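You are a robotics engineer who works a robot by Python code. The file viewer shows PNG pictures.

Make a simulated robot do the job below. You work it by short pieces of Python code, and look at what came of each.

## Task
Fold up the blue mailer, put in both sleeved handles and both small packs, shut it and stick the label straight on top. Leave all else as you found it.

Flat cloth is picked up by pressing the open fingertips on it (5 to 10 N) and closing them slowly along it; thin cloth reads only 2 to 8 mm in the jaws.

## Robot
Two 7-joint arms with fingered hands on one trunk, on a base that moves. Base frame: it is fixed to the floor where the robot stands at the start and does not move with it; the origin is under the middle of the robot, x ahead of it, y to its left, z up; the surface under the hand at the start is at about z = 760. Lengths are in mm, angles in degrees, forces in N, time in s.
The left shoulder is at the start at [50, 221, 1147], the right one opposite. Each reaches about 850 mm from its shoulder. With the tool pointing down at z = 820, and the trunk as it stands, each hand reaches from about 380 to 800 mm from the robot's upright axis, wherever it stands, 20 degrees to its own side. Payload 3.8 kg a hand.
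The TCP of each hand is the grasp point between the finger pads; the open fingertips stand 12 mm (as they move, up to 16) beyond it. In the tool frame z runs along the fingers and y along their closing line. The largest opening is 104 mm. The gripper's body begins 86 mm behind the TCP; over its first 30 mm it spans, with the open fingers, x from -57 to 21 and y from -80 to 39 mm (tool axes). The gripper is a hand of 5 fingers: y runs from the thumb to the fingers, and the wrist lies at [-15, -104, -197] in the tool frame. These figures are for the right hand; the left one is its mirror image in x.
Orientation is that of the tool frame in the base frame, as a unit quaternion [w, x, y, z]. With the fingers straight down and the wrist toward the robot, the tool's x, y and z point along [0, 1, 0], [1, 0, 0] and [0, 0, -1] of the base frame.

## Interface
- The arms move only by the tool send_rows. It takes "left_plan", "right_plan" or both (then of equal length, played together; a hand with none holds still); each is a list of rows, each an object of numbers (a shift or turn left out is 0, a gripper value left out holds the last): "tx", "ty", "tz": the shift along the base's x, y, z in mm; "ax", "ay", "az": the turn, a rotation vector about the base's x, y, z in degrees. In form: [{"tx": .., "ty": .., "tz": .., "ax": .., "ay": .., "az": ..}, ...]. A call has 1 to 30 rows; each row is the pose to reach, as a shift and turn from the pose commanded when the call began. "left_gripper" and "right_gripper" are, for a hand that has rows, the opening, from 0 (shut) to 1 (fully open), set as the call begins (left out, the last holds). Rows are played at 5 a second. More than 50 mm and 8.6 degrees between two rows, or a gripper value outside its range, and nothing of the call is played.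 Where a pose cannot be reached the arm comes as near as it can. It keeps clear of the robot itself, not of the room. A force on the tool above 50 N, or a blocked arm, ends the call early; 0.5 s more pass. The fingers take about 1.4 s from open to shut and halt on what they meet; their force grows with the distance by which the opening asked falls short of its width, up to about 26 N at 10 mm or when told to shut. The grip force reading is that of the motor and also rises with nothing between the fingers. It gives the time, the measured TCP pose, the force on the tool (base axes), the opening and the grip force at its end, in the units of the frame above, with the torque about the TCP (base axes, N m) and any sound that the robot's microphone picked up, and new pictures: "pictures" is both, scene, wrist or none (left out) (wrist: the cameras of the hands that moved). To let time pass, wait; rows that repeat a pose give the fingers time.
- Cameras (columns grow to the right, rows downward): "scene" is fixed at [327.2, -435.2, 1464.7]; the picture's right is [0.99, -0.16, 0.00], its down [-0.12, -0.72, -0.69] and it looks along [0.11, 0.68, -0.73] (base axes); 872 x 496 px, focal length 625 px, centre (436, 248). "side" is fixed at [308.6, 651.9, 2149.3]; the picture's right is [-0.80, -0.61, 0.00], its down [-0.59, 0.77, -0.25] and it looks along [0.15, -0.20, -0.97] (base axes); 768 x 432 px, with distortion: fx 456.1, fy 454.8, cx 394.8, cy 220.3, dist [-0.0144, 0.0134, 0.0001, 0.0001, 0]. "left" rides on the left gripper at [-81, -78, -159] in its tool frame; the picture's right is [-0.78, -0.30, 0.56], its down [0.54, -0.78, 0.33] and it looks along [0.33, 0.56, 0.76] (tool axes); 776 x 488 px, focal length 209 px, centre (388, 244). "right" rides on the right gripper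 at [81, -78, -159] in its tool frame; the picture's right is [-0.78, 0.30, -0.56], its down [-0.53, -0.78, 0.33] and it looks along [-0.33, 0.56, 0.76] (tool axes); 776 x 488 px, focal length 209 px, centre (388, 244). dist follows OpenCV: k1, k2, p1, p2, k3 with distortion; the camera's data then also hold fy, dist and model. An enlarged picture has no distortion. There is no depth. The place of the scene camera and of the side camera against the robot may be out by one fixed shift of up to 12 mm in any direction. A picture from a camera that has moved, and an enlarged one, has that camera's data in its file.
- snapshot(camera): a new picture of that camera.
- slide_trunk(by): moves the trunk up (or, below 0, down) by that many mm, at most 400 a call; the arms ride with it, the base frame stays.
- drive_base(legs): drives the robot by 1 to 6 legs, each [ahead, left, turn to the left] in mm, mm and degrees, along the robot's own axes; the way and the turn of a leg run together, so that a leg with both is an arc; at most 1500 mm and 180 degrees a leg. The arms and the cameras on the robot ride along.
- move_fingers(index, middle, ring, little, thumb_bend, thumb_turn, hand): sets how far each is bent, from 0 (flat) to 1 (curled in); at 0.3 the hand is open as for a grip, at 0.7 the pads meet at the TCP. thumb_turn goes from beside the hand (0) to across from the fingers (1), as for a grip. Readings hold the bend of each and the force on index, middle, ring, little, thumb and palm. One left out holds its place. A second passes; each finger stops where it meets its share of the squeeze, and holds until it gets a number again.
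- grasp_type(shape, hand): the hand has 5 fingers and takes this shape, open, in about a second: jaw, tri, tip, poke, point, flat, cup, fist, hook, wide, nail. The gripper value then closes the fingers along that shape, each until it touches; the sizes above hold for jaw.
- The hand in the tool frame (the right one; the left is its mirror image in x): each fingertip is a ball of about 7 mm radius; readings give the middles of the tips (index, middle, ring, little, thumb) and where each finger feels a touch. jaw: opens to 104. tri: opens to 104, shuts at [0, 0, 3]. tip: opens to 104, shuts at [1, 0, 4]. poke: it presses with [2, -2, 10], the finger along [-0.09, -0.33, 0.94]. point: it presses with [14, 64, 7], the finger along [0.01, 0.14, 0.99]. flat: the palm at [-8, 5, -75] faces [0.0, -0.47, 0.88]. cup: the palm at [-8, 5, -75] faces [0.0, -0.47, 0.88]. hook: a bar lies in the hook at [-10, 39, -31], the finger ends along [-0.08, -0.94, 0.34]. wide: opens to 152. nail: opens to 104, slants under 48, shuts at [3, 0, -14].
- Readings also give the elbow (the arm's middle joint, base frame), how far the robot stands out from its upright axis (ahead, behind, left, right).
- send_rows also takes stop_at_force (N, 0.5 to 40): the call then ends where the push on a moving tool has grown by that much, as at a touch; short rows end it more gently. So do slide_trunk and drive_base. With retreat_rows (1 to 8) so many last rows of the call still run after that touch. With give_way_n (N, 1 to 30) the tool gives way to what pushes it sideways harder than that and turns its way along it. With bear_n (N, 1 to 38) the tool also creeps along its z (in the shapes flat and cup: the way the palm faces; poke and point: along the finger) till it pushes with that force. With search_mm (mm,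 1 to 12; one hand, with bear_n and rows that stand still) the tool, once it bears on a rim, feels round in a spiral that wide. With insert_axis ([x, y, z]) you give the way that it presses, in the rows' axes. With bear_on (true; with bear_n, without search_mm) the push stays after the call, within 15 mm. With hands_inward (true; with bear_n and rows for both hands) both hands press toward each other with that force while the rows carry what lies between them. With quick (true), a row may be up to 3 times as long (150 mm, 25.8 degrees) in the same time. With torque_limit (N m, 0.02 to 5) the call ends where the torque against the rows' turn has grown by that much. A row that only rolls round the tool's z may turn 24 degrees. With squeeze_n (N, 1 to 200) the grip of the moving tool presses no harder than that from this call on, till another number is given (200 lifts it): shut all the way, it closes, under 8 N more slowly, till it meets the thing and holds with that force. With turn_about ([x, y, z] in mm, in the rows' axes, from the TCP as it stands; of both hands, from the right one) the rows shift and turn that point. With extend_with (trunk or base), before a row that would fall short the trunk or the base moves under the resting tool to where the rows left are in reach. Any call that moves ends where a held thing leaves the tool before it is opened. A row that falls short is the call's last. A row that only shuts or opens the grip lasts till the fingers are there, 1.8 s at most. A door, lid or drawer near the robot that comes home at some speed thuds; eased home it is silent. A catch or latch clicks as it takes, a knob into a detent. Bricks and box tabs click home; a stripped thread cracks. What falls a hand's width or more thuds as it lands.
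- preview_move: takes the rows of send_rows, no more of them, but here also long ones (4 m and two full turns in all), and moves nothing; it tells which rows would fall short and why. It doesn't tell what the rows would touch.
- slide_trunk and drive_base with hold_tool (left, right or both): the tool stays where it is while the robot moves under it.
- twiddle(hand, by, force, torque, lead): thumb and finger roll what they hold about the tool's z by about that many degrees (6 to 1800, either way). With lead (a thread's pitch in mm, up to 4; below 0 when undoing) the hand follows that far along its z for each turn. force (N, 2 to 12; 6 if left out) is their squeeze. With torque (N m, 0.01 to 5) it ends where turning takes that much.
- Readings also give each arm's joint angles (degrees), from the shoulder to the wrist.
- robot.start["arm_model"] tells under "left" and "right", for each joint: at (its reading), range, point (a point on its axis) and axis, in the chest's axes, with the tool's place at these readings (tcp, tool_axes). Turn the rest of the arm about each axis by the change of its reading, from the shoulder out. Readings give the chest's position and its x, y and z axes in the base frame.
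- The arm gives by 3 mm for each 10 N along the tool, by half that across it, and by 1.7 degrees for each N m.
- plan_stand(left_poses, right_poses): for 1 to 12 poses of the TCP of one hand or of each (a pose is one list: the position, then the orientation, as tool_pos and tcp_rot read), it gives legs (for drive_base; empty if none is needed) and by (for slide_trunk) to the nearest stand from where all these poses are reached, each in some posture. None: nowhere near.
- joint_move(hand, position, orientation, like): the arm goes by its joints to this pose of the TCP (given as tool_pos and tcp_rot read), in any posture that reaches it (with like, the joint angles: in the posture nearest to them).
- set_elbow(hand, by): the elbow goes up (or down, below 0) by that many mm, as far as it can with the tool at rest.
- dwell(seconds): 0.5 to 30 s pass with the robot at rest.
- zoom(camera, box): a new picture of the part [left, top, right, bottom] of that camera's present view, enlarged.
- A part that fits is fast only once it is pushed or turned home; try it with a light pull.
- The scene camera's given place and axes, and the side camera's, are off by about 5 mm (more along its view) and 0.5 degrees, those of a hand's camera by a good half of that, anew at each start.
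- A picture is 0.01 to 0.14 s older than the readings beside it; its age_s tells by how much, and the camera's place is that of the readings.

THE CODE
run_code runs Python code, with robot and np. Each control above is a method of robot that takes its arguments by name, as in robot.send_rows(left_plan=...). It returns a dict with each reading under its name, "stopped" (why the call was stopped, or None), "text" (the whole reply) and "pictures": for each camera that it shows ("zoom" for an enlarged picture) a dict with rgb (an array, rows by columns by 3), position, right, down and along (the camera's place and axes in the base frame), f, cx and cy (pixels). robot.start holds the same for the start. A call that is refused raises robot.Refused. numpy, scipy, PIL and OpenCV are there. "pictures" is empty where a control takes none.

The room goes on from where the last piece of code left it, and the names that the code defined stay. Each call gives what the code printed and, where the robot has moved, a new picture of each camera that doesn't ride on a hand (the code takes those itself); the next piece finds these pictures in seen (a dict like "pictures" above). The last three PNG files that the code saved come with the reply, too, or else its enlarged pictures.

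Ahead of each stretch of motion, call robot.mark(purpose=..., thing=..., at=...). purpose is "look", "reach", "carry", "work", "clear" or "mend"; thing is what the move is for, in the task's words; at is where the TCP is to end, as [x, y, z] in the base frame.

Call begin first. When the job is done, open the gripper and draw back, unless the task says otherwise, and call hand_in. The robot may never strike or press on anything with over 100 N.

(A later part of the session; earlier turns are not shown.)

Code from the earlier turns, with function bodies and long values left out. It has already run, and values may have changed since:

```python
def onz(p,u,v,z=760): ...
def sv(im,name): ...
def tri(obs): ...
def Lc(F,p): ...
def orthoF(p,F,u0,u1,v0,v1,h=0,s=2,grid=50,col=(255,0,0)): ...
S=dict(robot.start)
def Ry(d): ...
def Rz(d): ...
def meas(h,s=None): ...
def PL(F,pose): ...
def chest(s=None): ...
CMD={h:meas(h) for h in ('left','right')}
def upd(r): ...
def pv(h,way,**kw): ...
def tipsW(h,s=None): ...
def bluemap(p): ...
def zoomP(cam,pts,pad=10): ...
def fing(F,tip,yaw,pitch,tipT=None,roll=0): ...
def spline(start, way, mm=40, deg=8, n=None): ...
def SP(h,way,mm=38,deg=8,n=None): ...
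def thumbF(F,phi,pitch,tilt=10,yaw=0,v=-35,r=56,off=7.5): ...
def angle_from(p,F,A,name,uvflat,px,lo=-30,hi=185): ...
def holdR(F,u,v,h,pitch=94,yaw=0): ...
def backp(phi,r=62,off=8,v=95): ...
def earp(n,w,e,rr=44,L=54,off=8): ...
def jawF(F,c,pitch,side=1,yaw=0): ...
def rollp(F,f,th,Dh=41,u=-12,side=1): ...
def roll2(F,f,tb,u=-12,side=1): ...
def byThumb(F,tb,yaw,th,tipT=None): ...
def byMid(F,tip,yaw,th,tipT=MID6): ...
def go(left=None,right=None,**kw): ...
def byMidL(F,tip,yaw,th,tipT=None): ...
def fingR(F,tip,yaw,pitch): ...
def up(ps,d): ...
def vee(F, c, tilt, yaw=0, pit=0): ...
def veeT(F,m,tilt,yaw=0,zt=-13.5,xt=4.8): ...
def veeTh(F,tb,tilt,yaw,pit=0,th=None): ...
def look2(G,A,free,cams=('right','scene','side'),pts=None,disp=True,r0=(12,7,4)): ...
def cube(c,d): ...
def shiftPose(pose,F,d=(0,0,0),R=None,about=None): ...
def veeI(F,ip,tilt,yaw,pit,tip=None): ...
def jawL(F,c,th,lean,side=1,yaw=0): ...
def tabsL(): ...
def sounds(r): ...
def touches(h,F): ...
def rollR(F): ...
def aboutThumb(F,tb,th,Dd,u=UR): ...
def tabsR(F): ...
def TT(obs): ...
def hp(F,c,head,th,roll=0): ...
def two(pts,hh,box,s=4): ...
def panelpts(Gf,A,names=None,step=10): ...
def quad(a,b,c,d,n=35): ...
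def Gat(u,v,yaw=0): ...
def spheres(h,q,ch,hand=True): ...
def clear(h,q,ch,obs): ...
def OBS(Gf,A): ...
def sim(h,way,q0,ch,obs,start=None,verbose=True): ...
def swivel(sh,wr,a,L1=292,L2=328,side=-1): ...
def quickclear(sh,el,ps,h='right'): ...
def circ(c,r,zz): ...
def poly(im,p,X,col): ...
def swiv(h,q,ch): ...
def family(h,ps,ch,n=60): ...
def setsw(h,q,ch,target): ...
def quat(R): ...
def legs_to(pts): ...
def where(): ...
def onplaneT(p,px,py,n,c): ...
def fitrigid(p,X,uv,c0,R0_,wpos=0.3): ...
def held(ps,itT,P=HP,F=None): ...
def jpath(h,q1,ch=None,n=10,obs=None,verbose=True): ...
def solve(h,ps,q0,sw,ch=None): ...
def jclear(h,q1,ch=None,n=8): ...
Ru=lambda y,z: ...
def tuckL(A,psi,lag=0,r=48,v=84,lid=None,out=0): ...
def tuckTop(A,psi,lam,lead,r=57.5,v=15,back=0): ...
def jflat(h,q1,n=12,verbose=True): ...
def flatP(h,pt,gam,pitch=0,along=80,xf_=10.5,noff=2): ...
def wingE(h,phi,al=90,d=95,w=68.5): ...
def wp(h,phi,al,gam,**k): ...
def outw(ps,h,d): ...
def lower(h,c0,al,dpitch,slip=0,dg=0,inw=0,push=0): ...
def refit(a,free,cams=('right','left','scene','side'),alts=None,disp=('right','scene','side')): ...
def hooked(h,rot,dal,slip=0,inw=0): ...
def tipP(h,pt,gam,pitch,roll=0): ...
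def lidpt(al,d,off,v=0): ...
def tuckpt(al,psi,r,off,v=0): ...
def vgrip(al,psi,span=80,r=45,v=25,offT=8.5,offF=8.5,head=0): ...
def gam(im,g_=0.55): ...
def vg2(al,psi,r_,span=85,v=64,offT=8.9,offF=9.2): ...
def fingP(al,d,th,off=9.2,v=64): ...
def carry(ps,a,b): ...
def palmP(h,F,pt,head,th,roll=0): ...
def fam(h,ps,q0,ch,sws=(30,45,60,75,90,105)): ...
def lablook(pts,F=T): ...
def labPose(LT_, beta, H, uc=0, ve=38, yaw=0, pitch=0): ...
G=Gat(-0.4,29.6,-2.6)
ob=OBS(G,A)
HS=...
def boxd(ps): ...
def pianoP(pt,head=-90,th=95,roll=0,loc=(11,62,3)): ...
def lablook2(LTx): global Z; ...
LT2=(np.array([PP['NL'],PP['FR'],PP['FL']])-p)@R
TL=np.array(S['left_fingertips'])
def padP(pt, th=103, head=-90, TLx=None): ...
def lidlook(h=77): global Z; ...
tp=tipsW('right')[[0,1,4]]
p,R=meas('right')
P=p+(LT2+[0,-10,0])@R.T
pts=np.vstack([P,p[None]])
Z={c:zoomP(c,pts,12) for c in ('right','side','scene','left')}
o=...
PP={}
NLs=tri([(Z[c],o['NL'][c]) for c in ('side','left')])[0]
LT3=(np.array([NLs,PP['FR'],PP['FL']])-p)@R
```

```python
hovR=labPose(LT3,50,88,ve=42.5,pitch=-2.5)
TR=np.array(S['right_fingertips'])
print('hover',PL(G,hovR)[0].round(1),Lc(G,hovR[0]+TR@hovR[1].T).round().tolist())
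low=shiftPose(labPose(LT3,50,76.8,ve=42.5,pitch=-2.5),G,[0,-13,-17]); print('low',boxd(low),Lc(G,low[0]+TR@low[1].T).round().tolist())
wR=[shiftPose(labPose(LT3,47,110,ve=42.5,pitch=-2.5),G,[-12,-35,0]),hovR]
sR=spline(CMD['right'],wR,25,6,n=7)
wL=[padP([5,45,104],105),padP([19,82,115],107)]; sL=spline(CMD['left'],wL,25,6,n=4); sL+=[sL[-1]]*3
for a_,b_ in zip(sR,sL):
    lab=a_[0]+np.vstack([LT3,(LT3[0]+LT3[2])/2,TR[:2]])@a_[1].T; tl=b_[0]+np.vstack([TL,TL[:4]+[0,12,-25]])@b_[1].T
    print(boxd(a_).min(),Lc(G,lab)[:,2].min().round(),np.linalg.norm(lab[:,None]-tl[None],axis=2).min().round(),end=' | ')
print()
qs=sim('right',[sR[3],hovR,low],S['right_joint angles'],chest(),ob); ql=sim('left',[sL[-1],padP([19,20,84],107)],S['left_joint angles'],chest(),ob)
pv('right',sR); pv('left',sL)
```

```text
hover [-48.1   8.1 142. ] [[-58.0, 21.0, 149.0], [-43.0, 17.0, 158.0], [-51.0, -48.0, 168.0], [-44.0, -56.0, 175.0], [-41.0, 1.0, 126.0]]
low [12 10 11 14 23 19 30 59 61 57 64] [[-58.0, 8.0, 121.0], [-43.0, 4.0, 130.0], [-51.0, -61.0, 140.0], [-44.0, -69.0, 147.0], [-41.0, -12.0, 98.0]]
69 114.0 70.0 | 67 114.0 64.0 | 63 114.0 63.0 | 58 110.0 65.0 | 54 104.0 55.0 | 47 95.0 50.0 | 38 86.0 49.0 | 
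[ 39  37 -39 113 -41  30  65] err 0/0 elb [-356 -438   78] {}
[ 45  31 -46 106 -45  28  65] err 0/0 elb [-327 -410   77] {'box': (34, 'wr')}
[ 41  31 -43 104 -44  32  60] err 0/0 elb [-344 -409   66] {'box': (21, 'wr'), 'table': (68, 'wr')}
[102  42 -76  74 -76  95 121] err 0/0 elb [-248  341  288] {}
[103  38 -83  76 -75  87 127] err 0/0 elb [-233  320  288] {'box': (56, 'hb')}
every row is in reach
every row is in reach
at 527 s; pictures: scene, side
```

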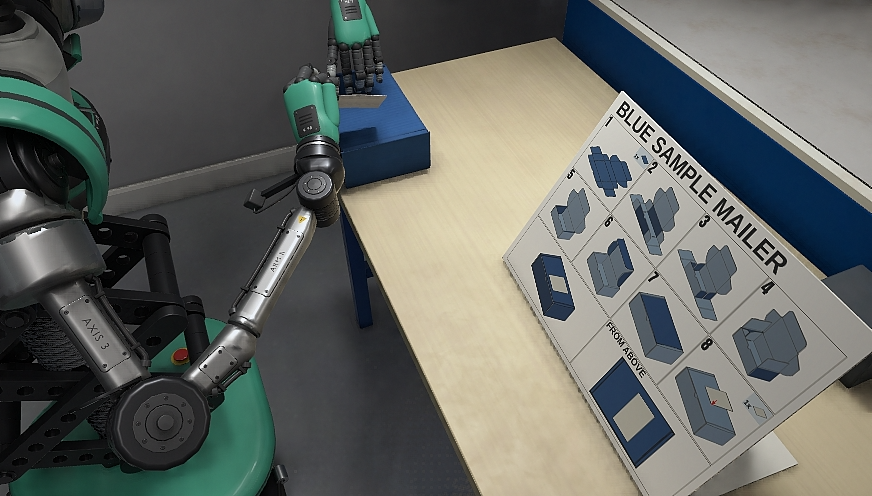

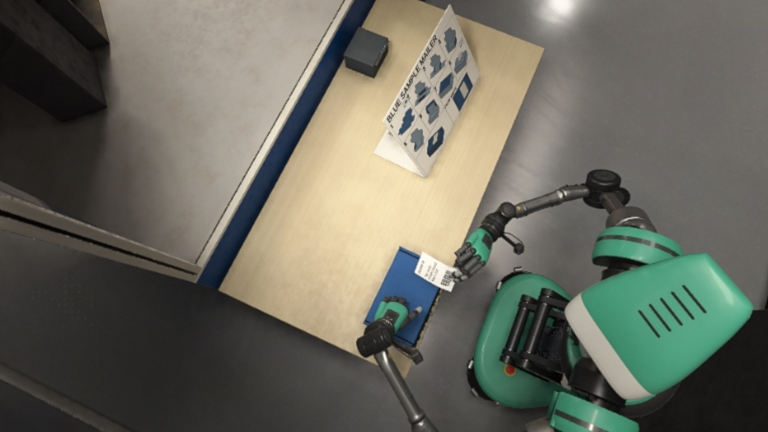

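```python
robot.mark(purpose='mend',thing='label',at=low[0].tolist())
r=go(right=sR,left=sL,F=G)
r=upd(robot.move_fingers(thumb_turn=1.0,thumb_bend=0.3,hand='left')); print(S['left_fingertips'],S['left_bend'],S['right_finger forces'])
lablook2(LT3)
```

```text
t 528.6 stopped: None
  left p [  9.1 135.9 132.2] err 2.0 0.6 F [-1.   0.2 -0.2] w 46.5 ff [0.1, 0.0, 0.0, 0.0, 0.1, 0.1] q [97, 41, -68, 74, -81, 98, 122]
  right p [-48.3   8.4 141.9] err 0.3 0.3 F [-0.  -0.1 -0.2] w 21.0 ff [0.1, 0.0, 0.0, 0.0, 0.7, 0.0] q [46, 31, -46, 105, -45, 28, 64]
  * right_touch : [None, None, None, None, [-0.1, -13.0, 3.5]]
  * left joints allow a turn about the tool's z of : [50.0, -40.0]
  * right joints allow a turn about the tool's z of : [130.0, -240.0]
  * stops so far : 1
[[-5.8, 56.1, 4.1], [10.9, 48.0, 3.5], [26.5, 57.1, 0.0], [47.9, 58.7, -19.7], [-66.3, 9.0, -20.1]] [0.32, 0.38, 0.32, 0.27, 0.32, 0.39] [0.0, 0.0, 0.0, 0.0, 0.8, 0.0]
[[-56.2  41.1  84.3]
 [ 53.8  -6.8 146.9]
 [ 56.3  41.5  89.1]]
at 530 s; pictures: scene, side, a.png, b.png, c.png
```

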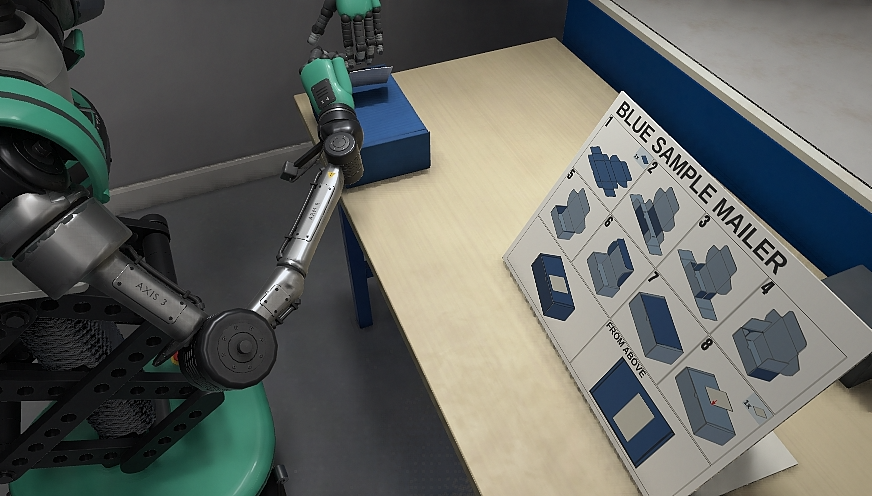

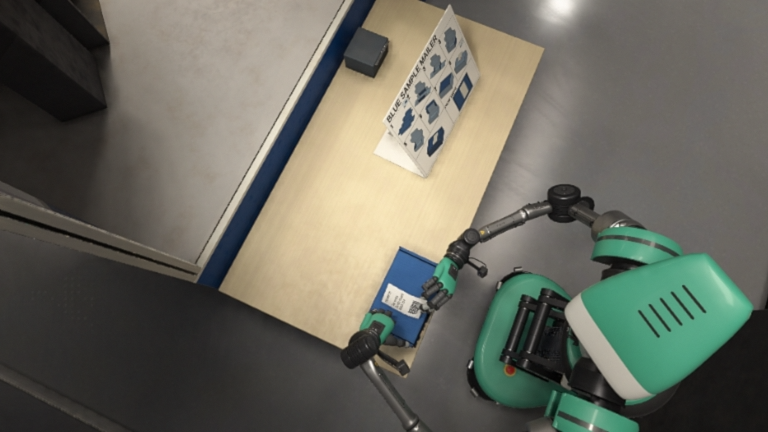

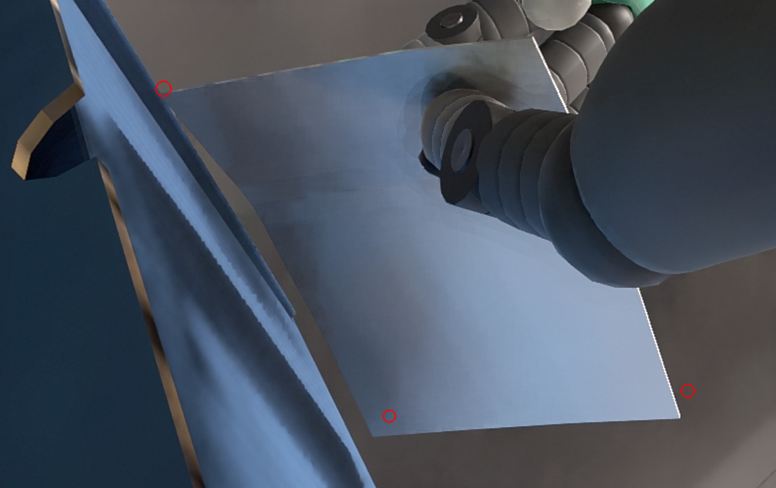

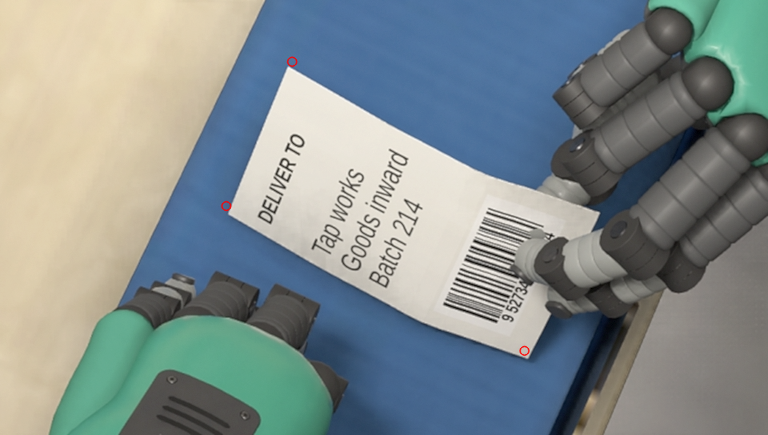

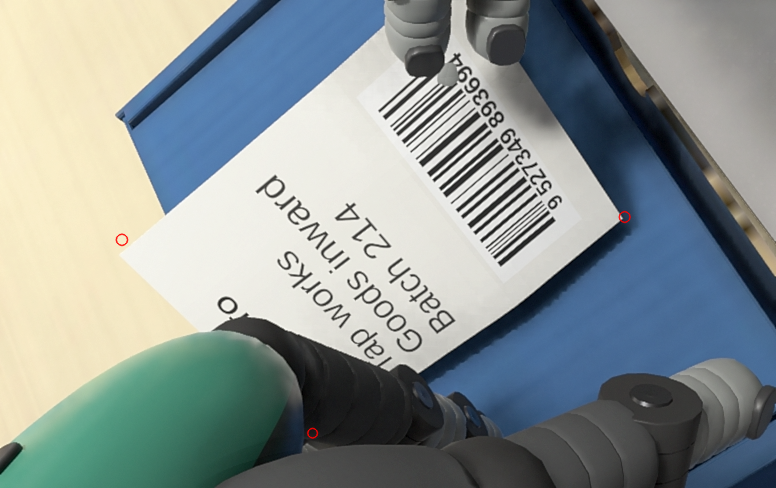

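```python
p,R=meas('right')
o={'NL':{'right':(165,93),'side':(528,359),'left':(624,217)},'NR':{'right':(533,37),'side':(599,212)},'FR':{'right':(680,417),'side':(289,66),'left':(119,256)},'FL':{'right':(373,436),'side':(228,213)},'K1':{'right':(252,203),'side':(412,317)},'K2':{'right':(315,328),'side':(320,268)}}
PP={}
for k,d in o.items():
    X=tri([(Z[c],d[c]) for c in ('right','side')]); PP[k]=X[0]; s_=''
    h_=Lc(G,X[0])[2]; s2=Lc(G,onz(Z['side'],*d['side'],762+h_)) if False else ''
    if 'left' in d: X2=tri([(Z[c],d[c]) for c in d]); s_=(Lc(G,X2[0]).round(1),X2[1])
    print(k,Lc(G,X[0]).round(1),X[1],s_)
sv(orthoF(Z['side'],G,-100,100,-80,110,h=86,s=4,grid=20),'a.png'); sv(gam(Z['scene']['rgb'],0.8),'b.png')
```

```text
NL [-56.8  42.   84.1] [1.8, 1.8] (array([-56.6,  41.7,  84.4]), [1.5, 2.2, 0.8])
NR [-56.7  -7.7 141.7] [1.7, 1.7] 
FR [ 55.4  -7.1 142.1] [1.7, 1.7] (array([ 56.9,  -6.5, 143.2]), [1.6, 2.6, 1.8])
FL [56.2 41.7 83.5] [1.5, 1.5] 
K1 [-16.8  47.5  87.1] [0.0, 0.0] 
K2 [19.6 45.1 84.9] [1.4, 1.4]
at 530 s; pictures: a.png, b.png
```

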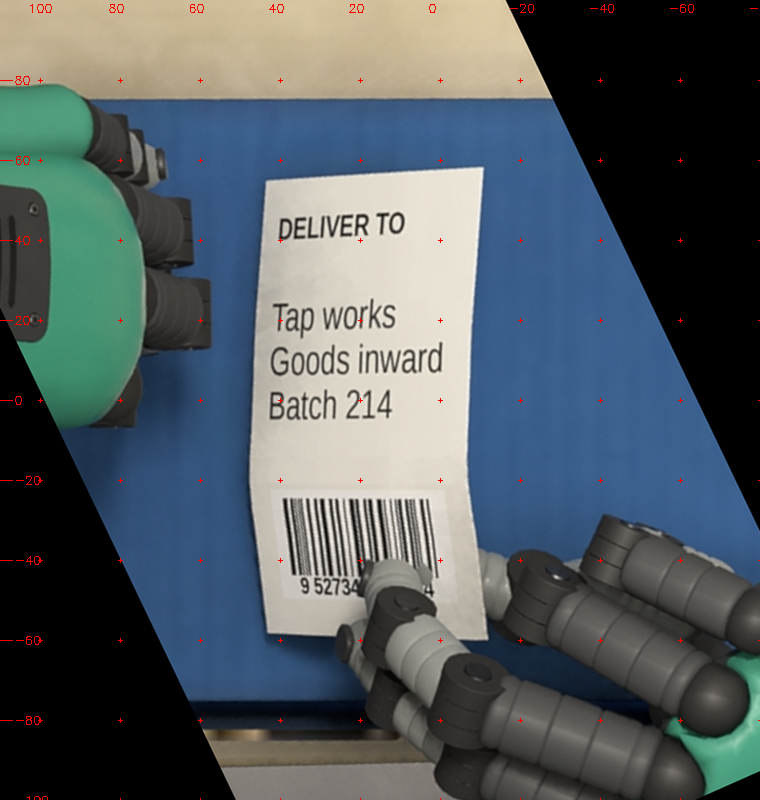

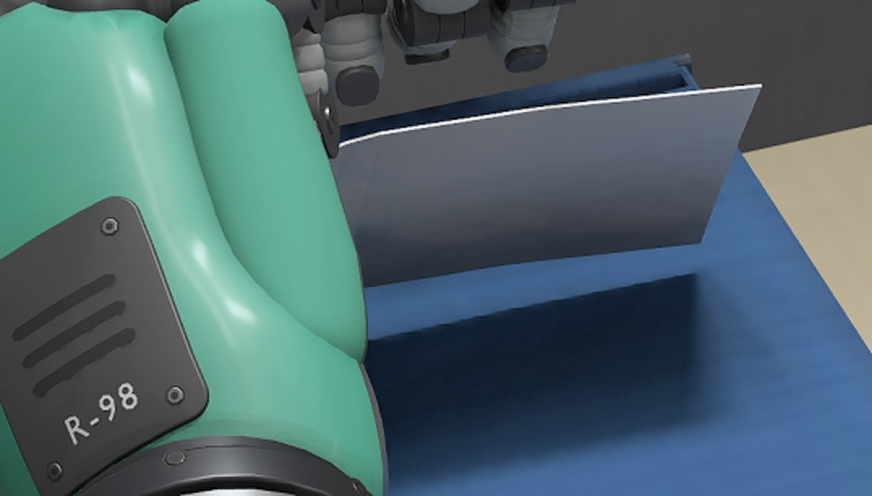

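```python
c0=meas('right'); mid=[0,42,83.8]
base=shiftPose(c0,G,[0,0,0],Ry(-2.7),mid)
wR=[shiftPose(base,G,d) for d in ([0,0,-2.5],[0,0,-6.5],[0,-4,-11],[0,-8,-15.5],[0,-11,-19.5],[0,-13,-23])]
print([boxd(p_).min() for p_ in wR],Lc(G,wR[-1][0]+TR@wR[-1][1].T).round().tolist())
sL=spline(CMD['left'],[padP([19,60,108],107)],25,6,n=6)
r=go(right=wR,left=sL,F=G); print(S['left_fingertips'],Lc(G,tipsW('left')).round().tolist(),Lc(G,tipsW('right')).round().tolist())
lablook2(LT3); sv(orthoF(Z['side'],G,-100,100,-80,110,h=77,s=4,grid=20),'b.png'); sv(gam(Z['scene']['rgb'],0.8),'c.png')
```

```text
[np.int64(32), np.int64(28), np.int64(24), np.int64(19), np.int64(15), np.int64(12)] [[-60.0, 7.0, 122.0], [-46.0, 3.0, 132.0], [-54.0, -62.0, 142.0], [-48.0, -70.0, 149.0], [-43.0, -13.0, 100.0]]
t 532.4 stopped: None
  left p [  8.6 113.3 127.1] err 1.1 0.6 F [-0.  -0.2 -0.5] w 101.4 ff [0.1, 0.1, 0.1, 0.0, 0.0, 0.0] q [96, 39, -68, 75, -82, 97, 125]
  right p [-49.8  -5.6 114. ] err 1.8 0.2 F [ 0.2 -0.1  0.1] w 20.5 ff [0.0, 0.1, 0.0, 0.1, 0.8, 0.1] q [40, 30, -42, 104, -45, 33, 58]
  * right_touch : [None, None, None, None, [-0.1, -12.9, 4.1]]
  * left joints allow a turn about the tool's z of : [50.0, -40.0]
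  * right joints allow a turn about the tool's z of : [120.0, -210.0]
  * stops so far : 1
[[-5.8, 56.1, 4.1], [10.9, 48.0, 3.5], [26.5, 57.1, 0.0], [47.3, 57.3, -18.4], [-2.8, -59.8, 2.5]] [[2.0, 61.0, 107.0], [19.0, 69.0, 109.0], [34.0, 59.0, 108.0], [56.0, 53.0, 124.0], [6.0, 171.0, 143.0]] [[-60.0, 7.0, 120.0], [-45.0, 3.0, 130.0], [-53.0, -62.0, 140.0], [-47.0, -70.0, 148.0], [-41.0, -13.0, 98.0]]
[[-55.5  28.3  56.9]
 [ 51.5 -19.2 124.8]
 [ 56.7  28.8  67. ]]
at 532 s; pictures: scene, side, a.png, b.png, c.png
```

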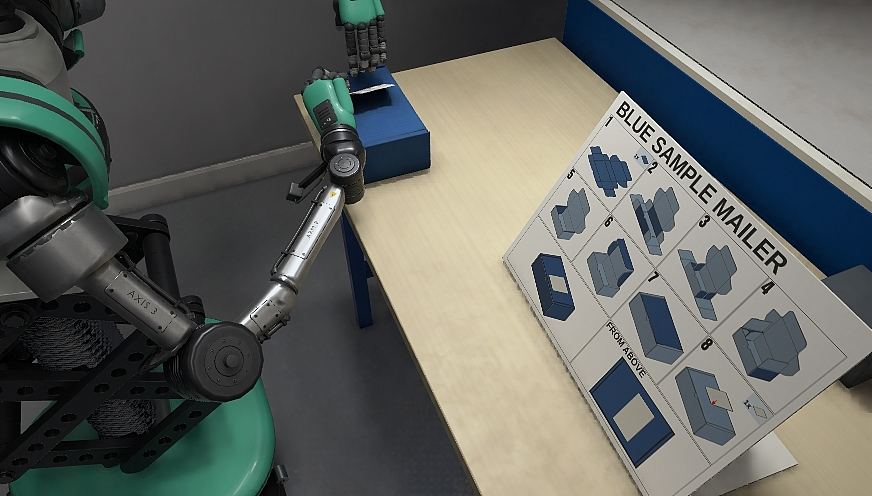

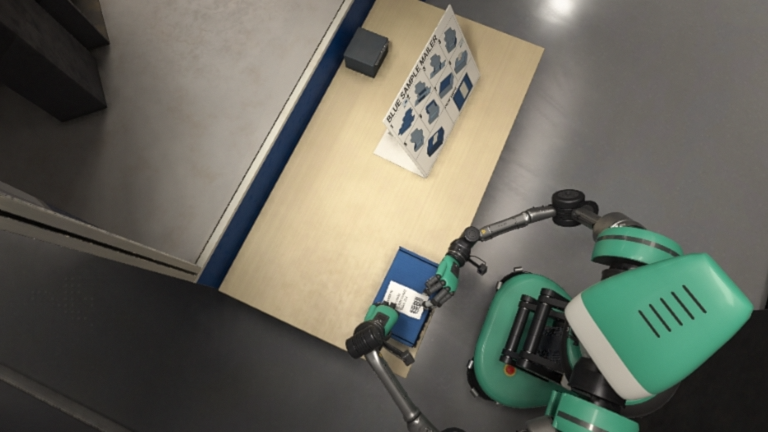

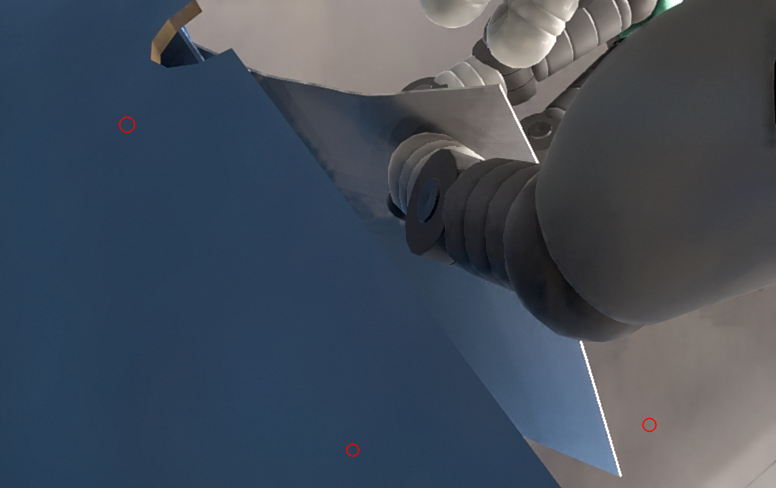

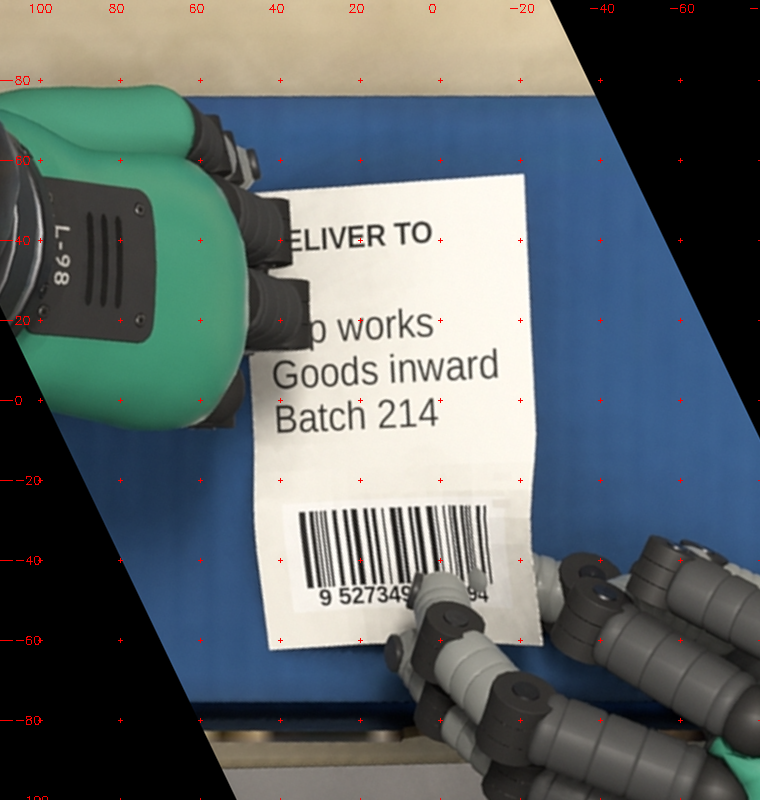

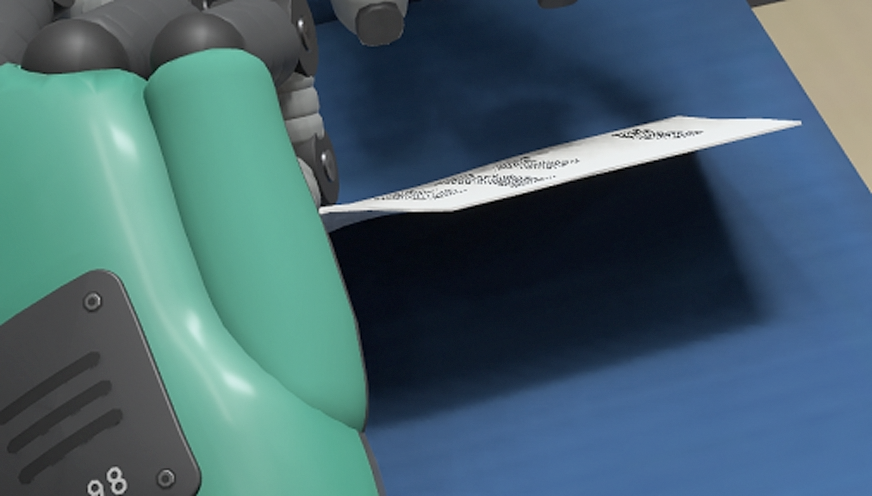

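```python
c0=meas('right'); tb=Lc(G,tipsW('right')[4])
wR=[shiftPose(c0,G,np.array([2.5,-1,0.5])*k,Rz(-3.2*k),tb) for k in (0.35,0.7,1)]
sL=spline(CMD['left'],[padP([3,42,106],107)],25,6,n=3)
r=go(right=wR,left=sL,F=G); print(Lc(G,tipsW('left')).round().tolist(),Lc(G,tipsW('right')).round().tolist())
lablook2(LT3); sv(orthoF(Z['side'],G,-100,100,-80,110,h=77,s=4,grid=20),'a.png'); sv(orthoF(Z['left'],G,-100,100,-80,120,h=75,s=4,grid=20),'b.png'); sv(gam(Z['scene']['rgb'],0.8),'c.png')
```

```text
t 533.6 stopped: None
  left p [ -8.5  94.3 124.3] err 1.8 0.7 F [ 0.7  0.6 -0.4] w 101.4 ff [0.1, 0.1, 0.1, 0.0, 0.0, 0.1] q [95, 40, -68, 81, -82, 96, 129]
  right p [-46.9  -6.1 114.5] err 0.1 0.2 F [0.5 0.5 0.2] w 19.4 ff [0.0, 0.0, 0.0, 0.0, 0.8, 0.0] q [39, 31, -43, 106, -46, 29, 58]
  * right_touch : [None, None, None, None, [0.4, -13.2, 5.4]]
  * left joints allow a turn about the tool's z of : [70.0, -40.0]
  * right joints allow a turn about the tool's z of : [110.0, -240.0]
  * stops so far : 1
[[-15.0, 42.0, 104.0], [2.0, 50.0, 106.0], [17.0, 40.0, 105.0], [39.0, 34.0, 122.0], [-8.0, 152.0, 141.0]] [[-56.0, 7.0, 121.0], [-42.0, 3.0, 131.0], [-54.0, -62.0, 141.0], [-47.0, -70.0, 148.0], [-39.0, -14.0, 99.0]]
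[[-51.   28.   57.4]
 [ 53.4 -25.3 125. ]
 [ 61.1  22.3  67. ]]
at 534 s; pictures: scene, side, a.png, b.png, c.png
```

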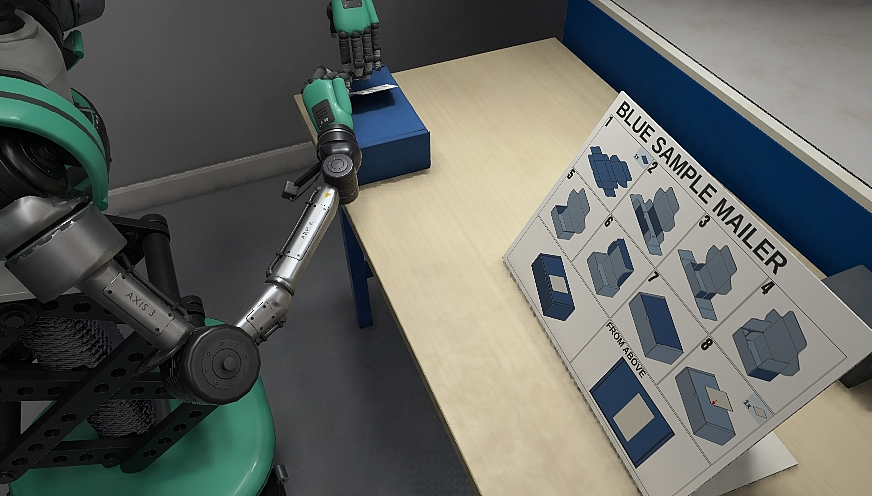

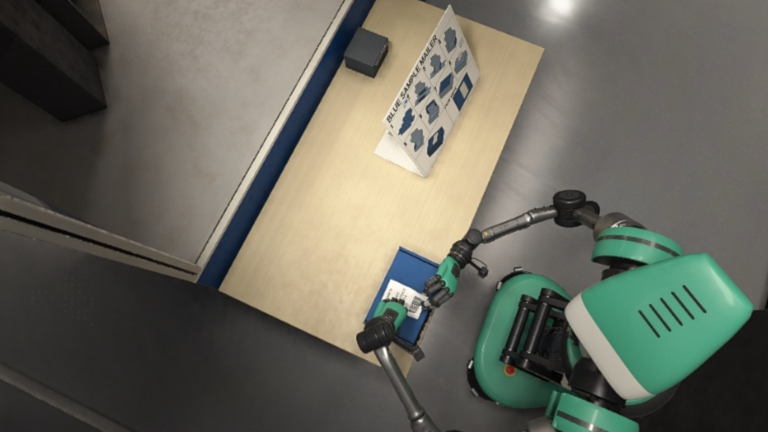

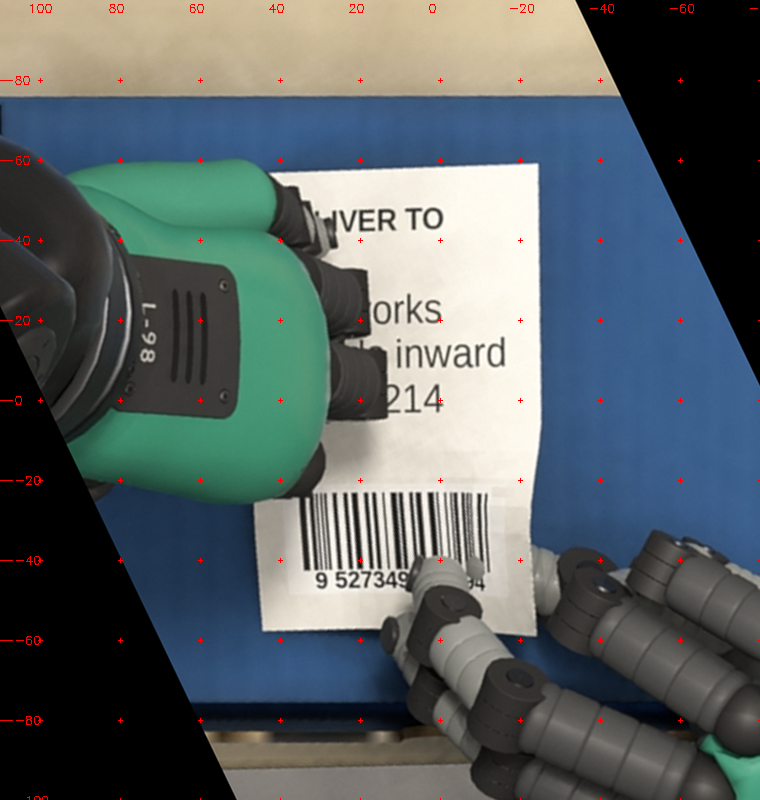

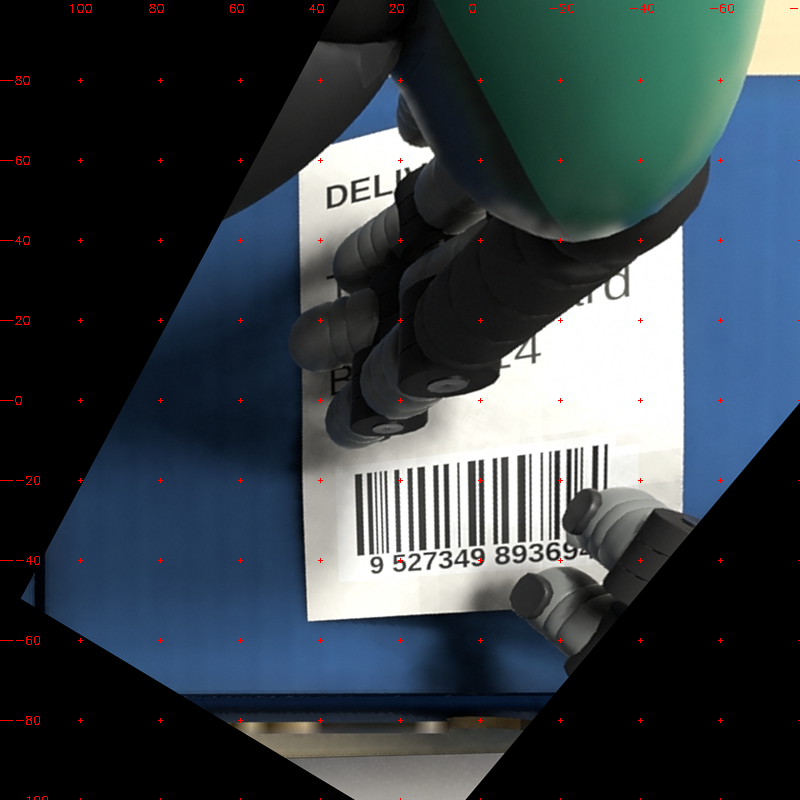

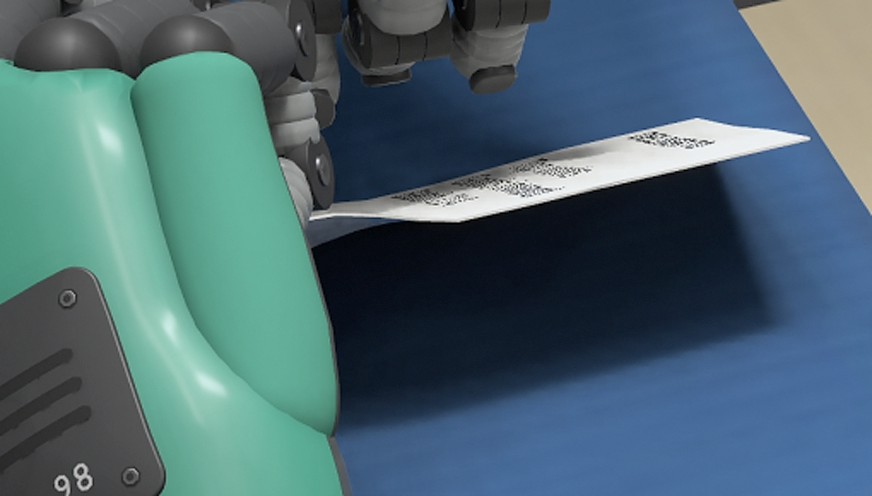

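```python
c0=CMD['right']; tb=Lc(G,tipsW('right')[4])
wR=[shiftPose(c0,G,np.array([-0.5,-2,0])*k,Rz(-1.0*k),tb) for k in (0.5,1)]; wR+=[wR[-1]]*5
wL=[padP(pt,107) for pt in ([2,32,102],[1,27,97],[1,25,91],[1,24,85],[1,24,79],[1,24,79],[1,24,79])]
robot.mark(purpose='work',thing='label',at=wL[-1][0].tolist())
r=go(right=wR,left=wL,F=G,stop_at_force=24); print(Lc(G,tipsW('left')).round(1).tolist()); touches('left',G)
lablook2(LT3); sv(orthoF(Z['side'],G,-100,100,-80,110,h=77,s=4,grid=20),'a.png'); sv(orthoF(Z['left'],G,-100,100,-80,120,h=75,s=4,grid=20),'b.png'); sv(gam(Z['scene']['rgb'],0.8),'c.png')
```

```text
t 536.0 stopped: None
  left p [ -7.2  74.3 102.9] err 5.9 0.8 F [ 1.2 -1.  10.2] w 101.4 ff [0.1, 7.7, 2.0, 0.0, 0.0, 0.0] q [93, 39, -69, 82, -83, 92, 130]
  right p [-47.1  -8.5 115.6] err 1.2 0.3 F [ 1.2  1.1 -2. ] w 19.5 ff [0.0, 0.0, 0.0, 0.0, 0.5, 0.1] q [38, 31, -42, 106, -46, 28, 58]
  * left_mean force : [-1.25, 0.69, 9.19]
  * left_touch : [None, [16.2, 51.5, 11.4], [33.1, 62.4, 7.4], None, None]
  * right_mean force : [0.62, 0.31, -0.67]
  * right_touch : [None, None, None, None, [-1.0, -13.7, 7.2]]
  * left joints allow a turn about the tool's z of : [80.0, -40.0]
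  * right joints allow a turn about the tool's z of : [100.0, -240.0]
  * stops so far : 1
[[-14.4, 20.7, 83.3], [4.4, 26.7, 84.0], [20.9, 18.2, 85.3], [40.5, 14.4, 101.8], [-6.7, 132.4, 118.0]]
left touch [None, [7.9, 28.2, 76.6], [24.9, 16.7, 76.4], None, None]
[[-50.6  25.8  58.6]
 [ 53.  -29.1 126.1]
 [ 61.3  18.4  68.3]]
at 536 s; pictures: scene, side, a.png, b.png, c.png
```

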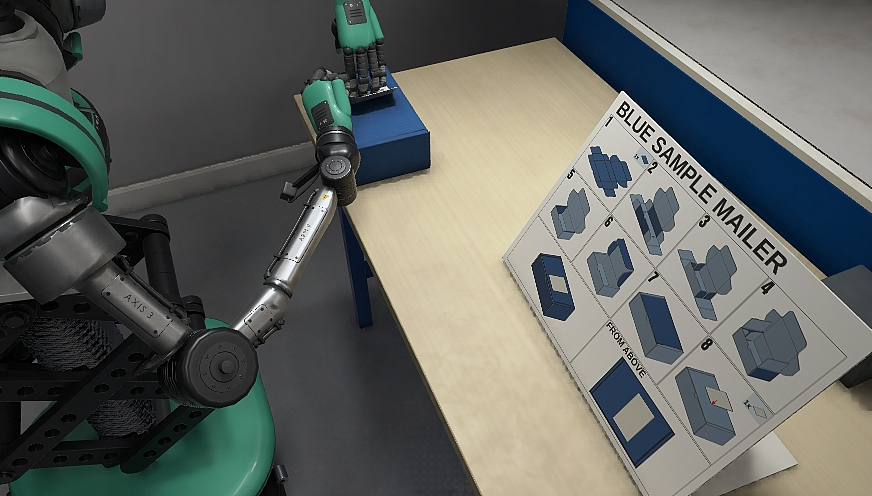

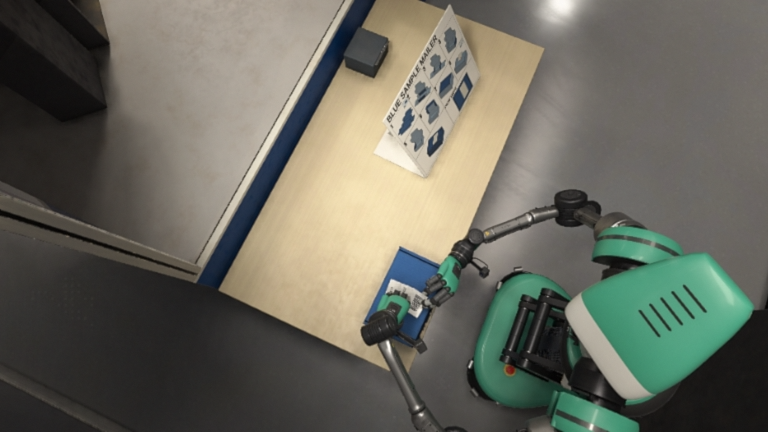

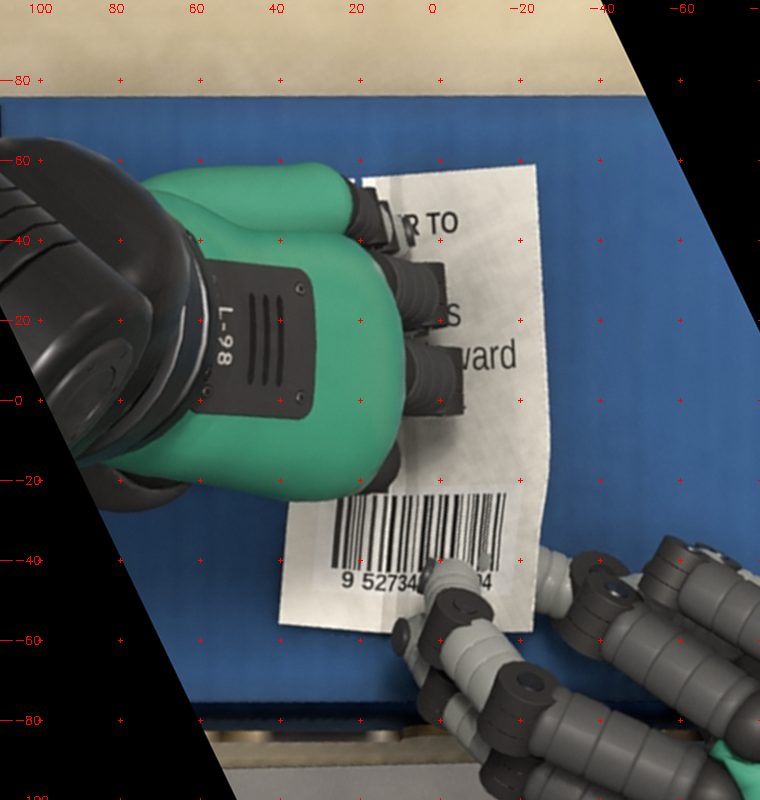

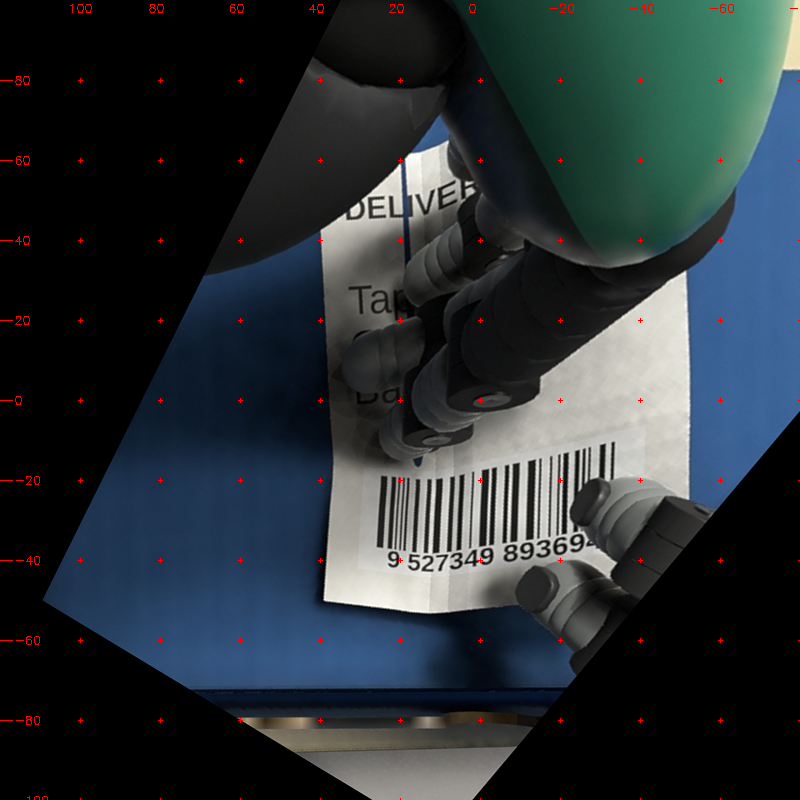

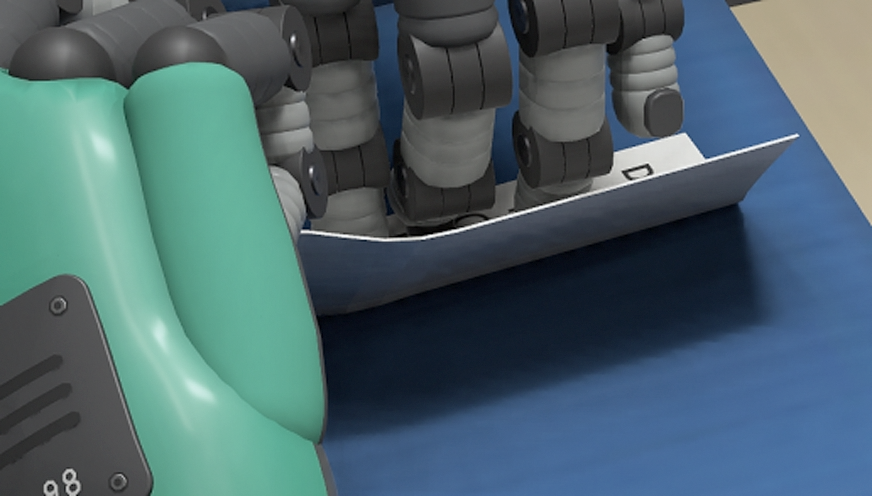

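```python
pv0=Lc(G,tipsW('left')[1])
r0=CMD['right']; l0=CMD['left']
wR=[shiftPose(r0,G,np.array([0,0.8,-0.8])*k,Rz(-3.3*k),pv0) for k in (0.33,0.67,1)]
wL=[shiftPose(l0,G,[0,0,0],Rz(-3.3*k),pv0) for k in (0.33,0.67,1)]
r=go(right=wR,left=wL,F=G); print(Lc(G,tipsW('left')).round(1).tolist(),Lc(G,tipsW('right')).round(1).tolist()); touches('left',G)
lablook2(LT3); sv(orthoF(Z['side'],G,-100,100,-80,110,h=77,s=4,grid=20),'a.png'); sv(orthoF(Z['left'],G,-100,100,-80,120,h=75,s=4,grid=20),'b.png'); sv(gam(Z['scene']['rgb'],0.8),'c.png')
```

```text
t 538.1 stopped: None
  left p [ -5.1  75.7 102.5] err 5.1 0.6 F [ 0.4 -1.6  7.8] w 101.4 ff [0.0, 7.7, 0.2, 0.1, 0.1, 0.0] q [94, 38, -69, 80, -82, 94, 126]
  right p [-49.1  -5.6 113.4] err 1.5 0.3 F [-0.8 -0.3  0.8] w 20.4 ff [0.1, 0.0, 0.0, 0.0, 0.7, 0.1] q [37, 31, -43, 108, -47, 23, 57]
  * left_touch : [None, [14.2, 48.2, 11.7], None, None, None]
  * right_touch : [None, None, None, None, [-4.8, -14.8, 3.9]]
  * left joints allow a turn about the tool's z of : [80.0, -40.0]
  * right joints allow a turn about the tool's z of : [90.0, -250.0]
  * stops so far : 1
[[-15.6, 22.7, 82.8], [1.1, 30.4, 84.2], [17.4, 19.5, 84.3], [39.2, 12.3, 101.2], [-1.2, 133.6, 117.7]] [[-57.2, 8.4, 119.9], [-43.5, 2.5, 129.9], [-59.7, -60.9, 139.4], [-54.2, -69.7, 146.7], [-41.4, -14.1, 97.4]]
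left touch [None, [5.2, 32.2, 76.7], None, None, None]
[[-50.5  28.9  56.5]
 [ 49.6 -31.9 124.1]
 [ 60.8  15.2  66.4]]
at 538 s; pictures: scene, side, a.png, b.png, c.png
```

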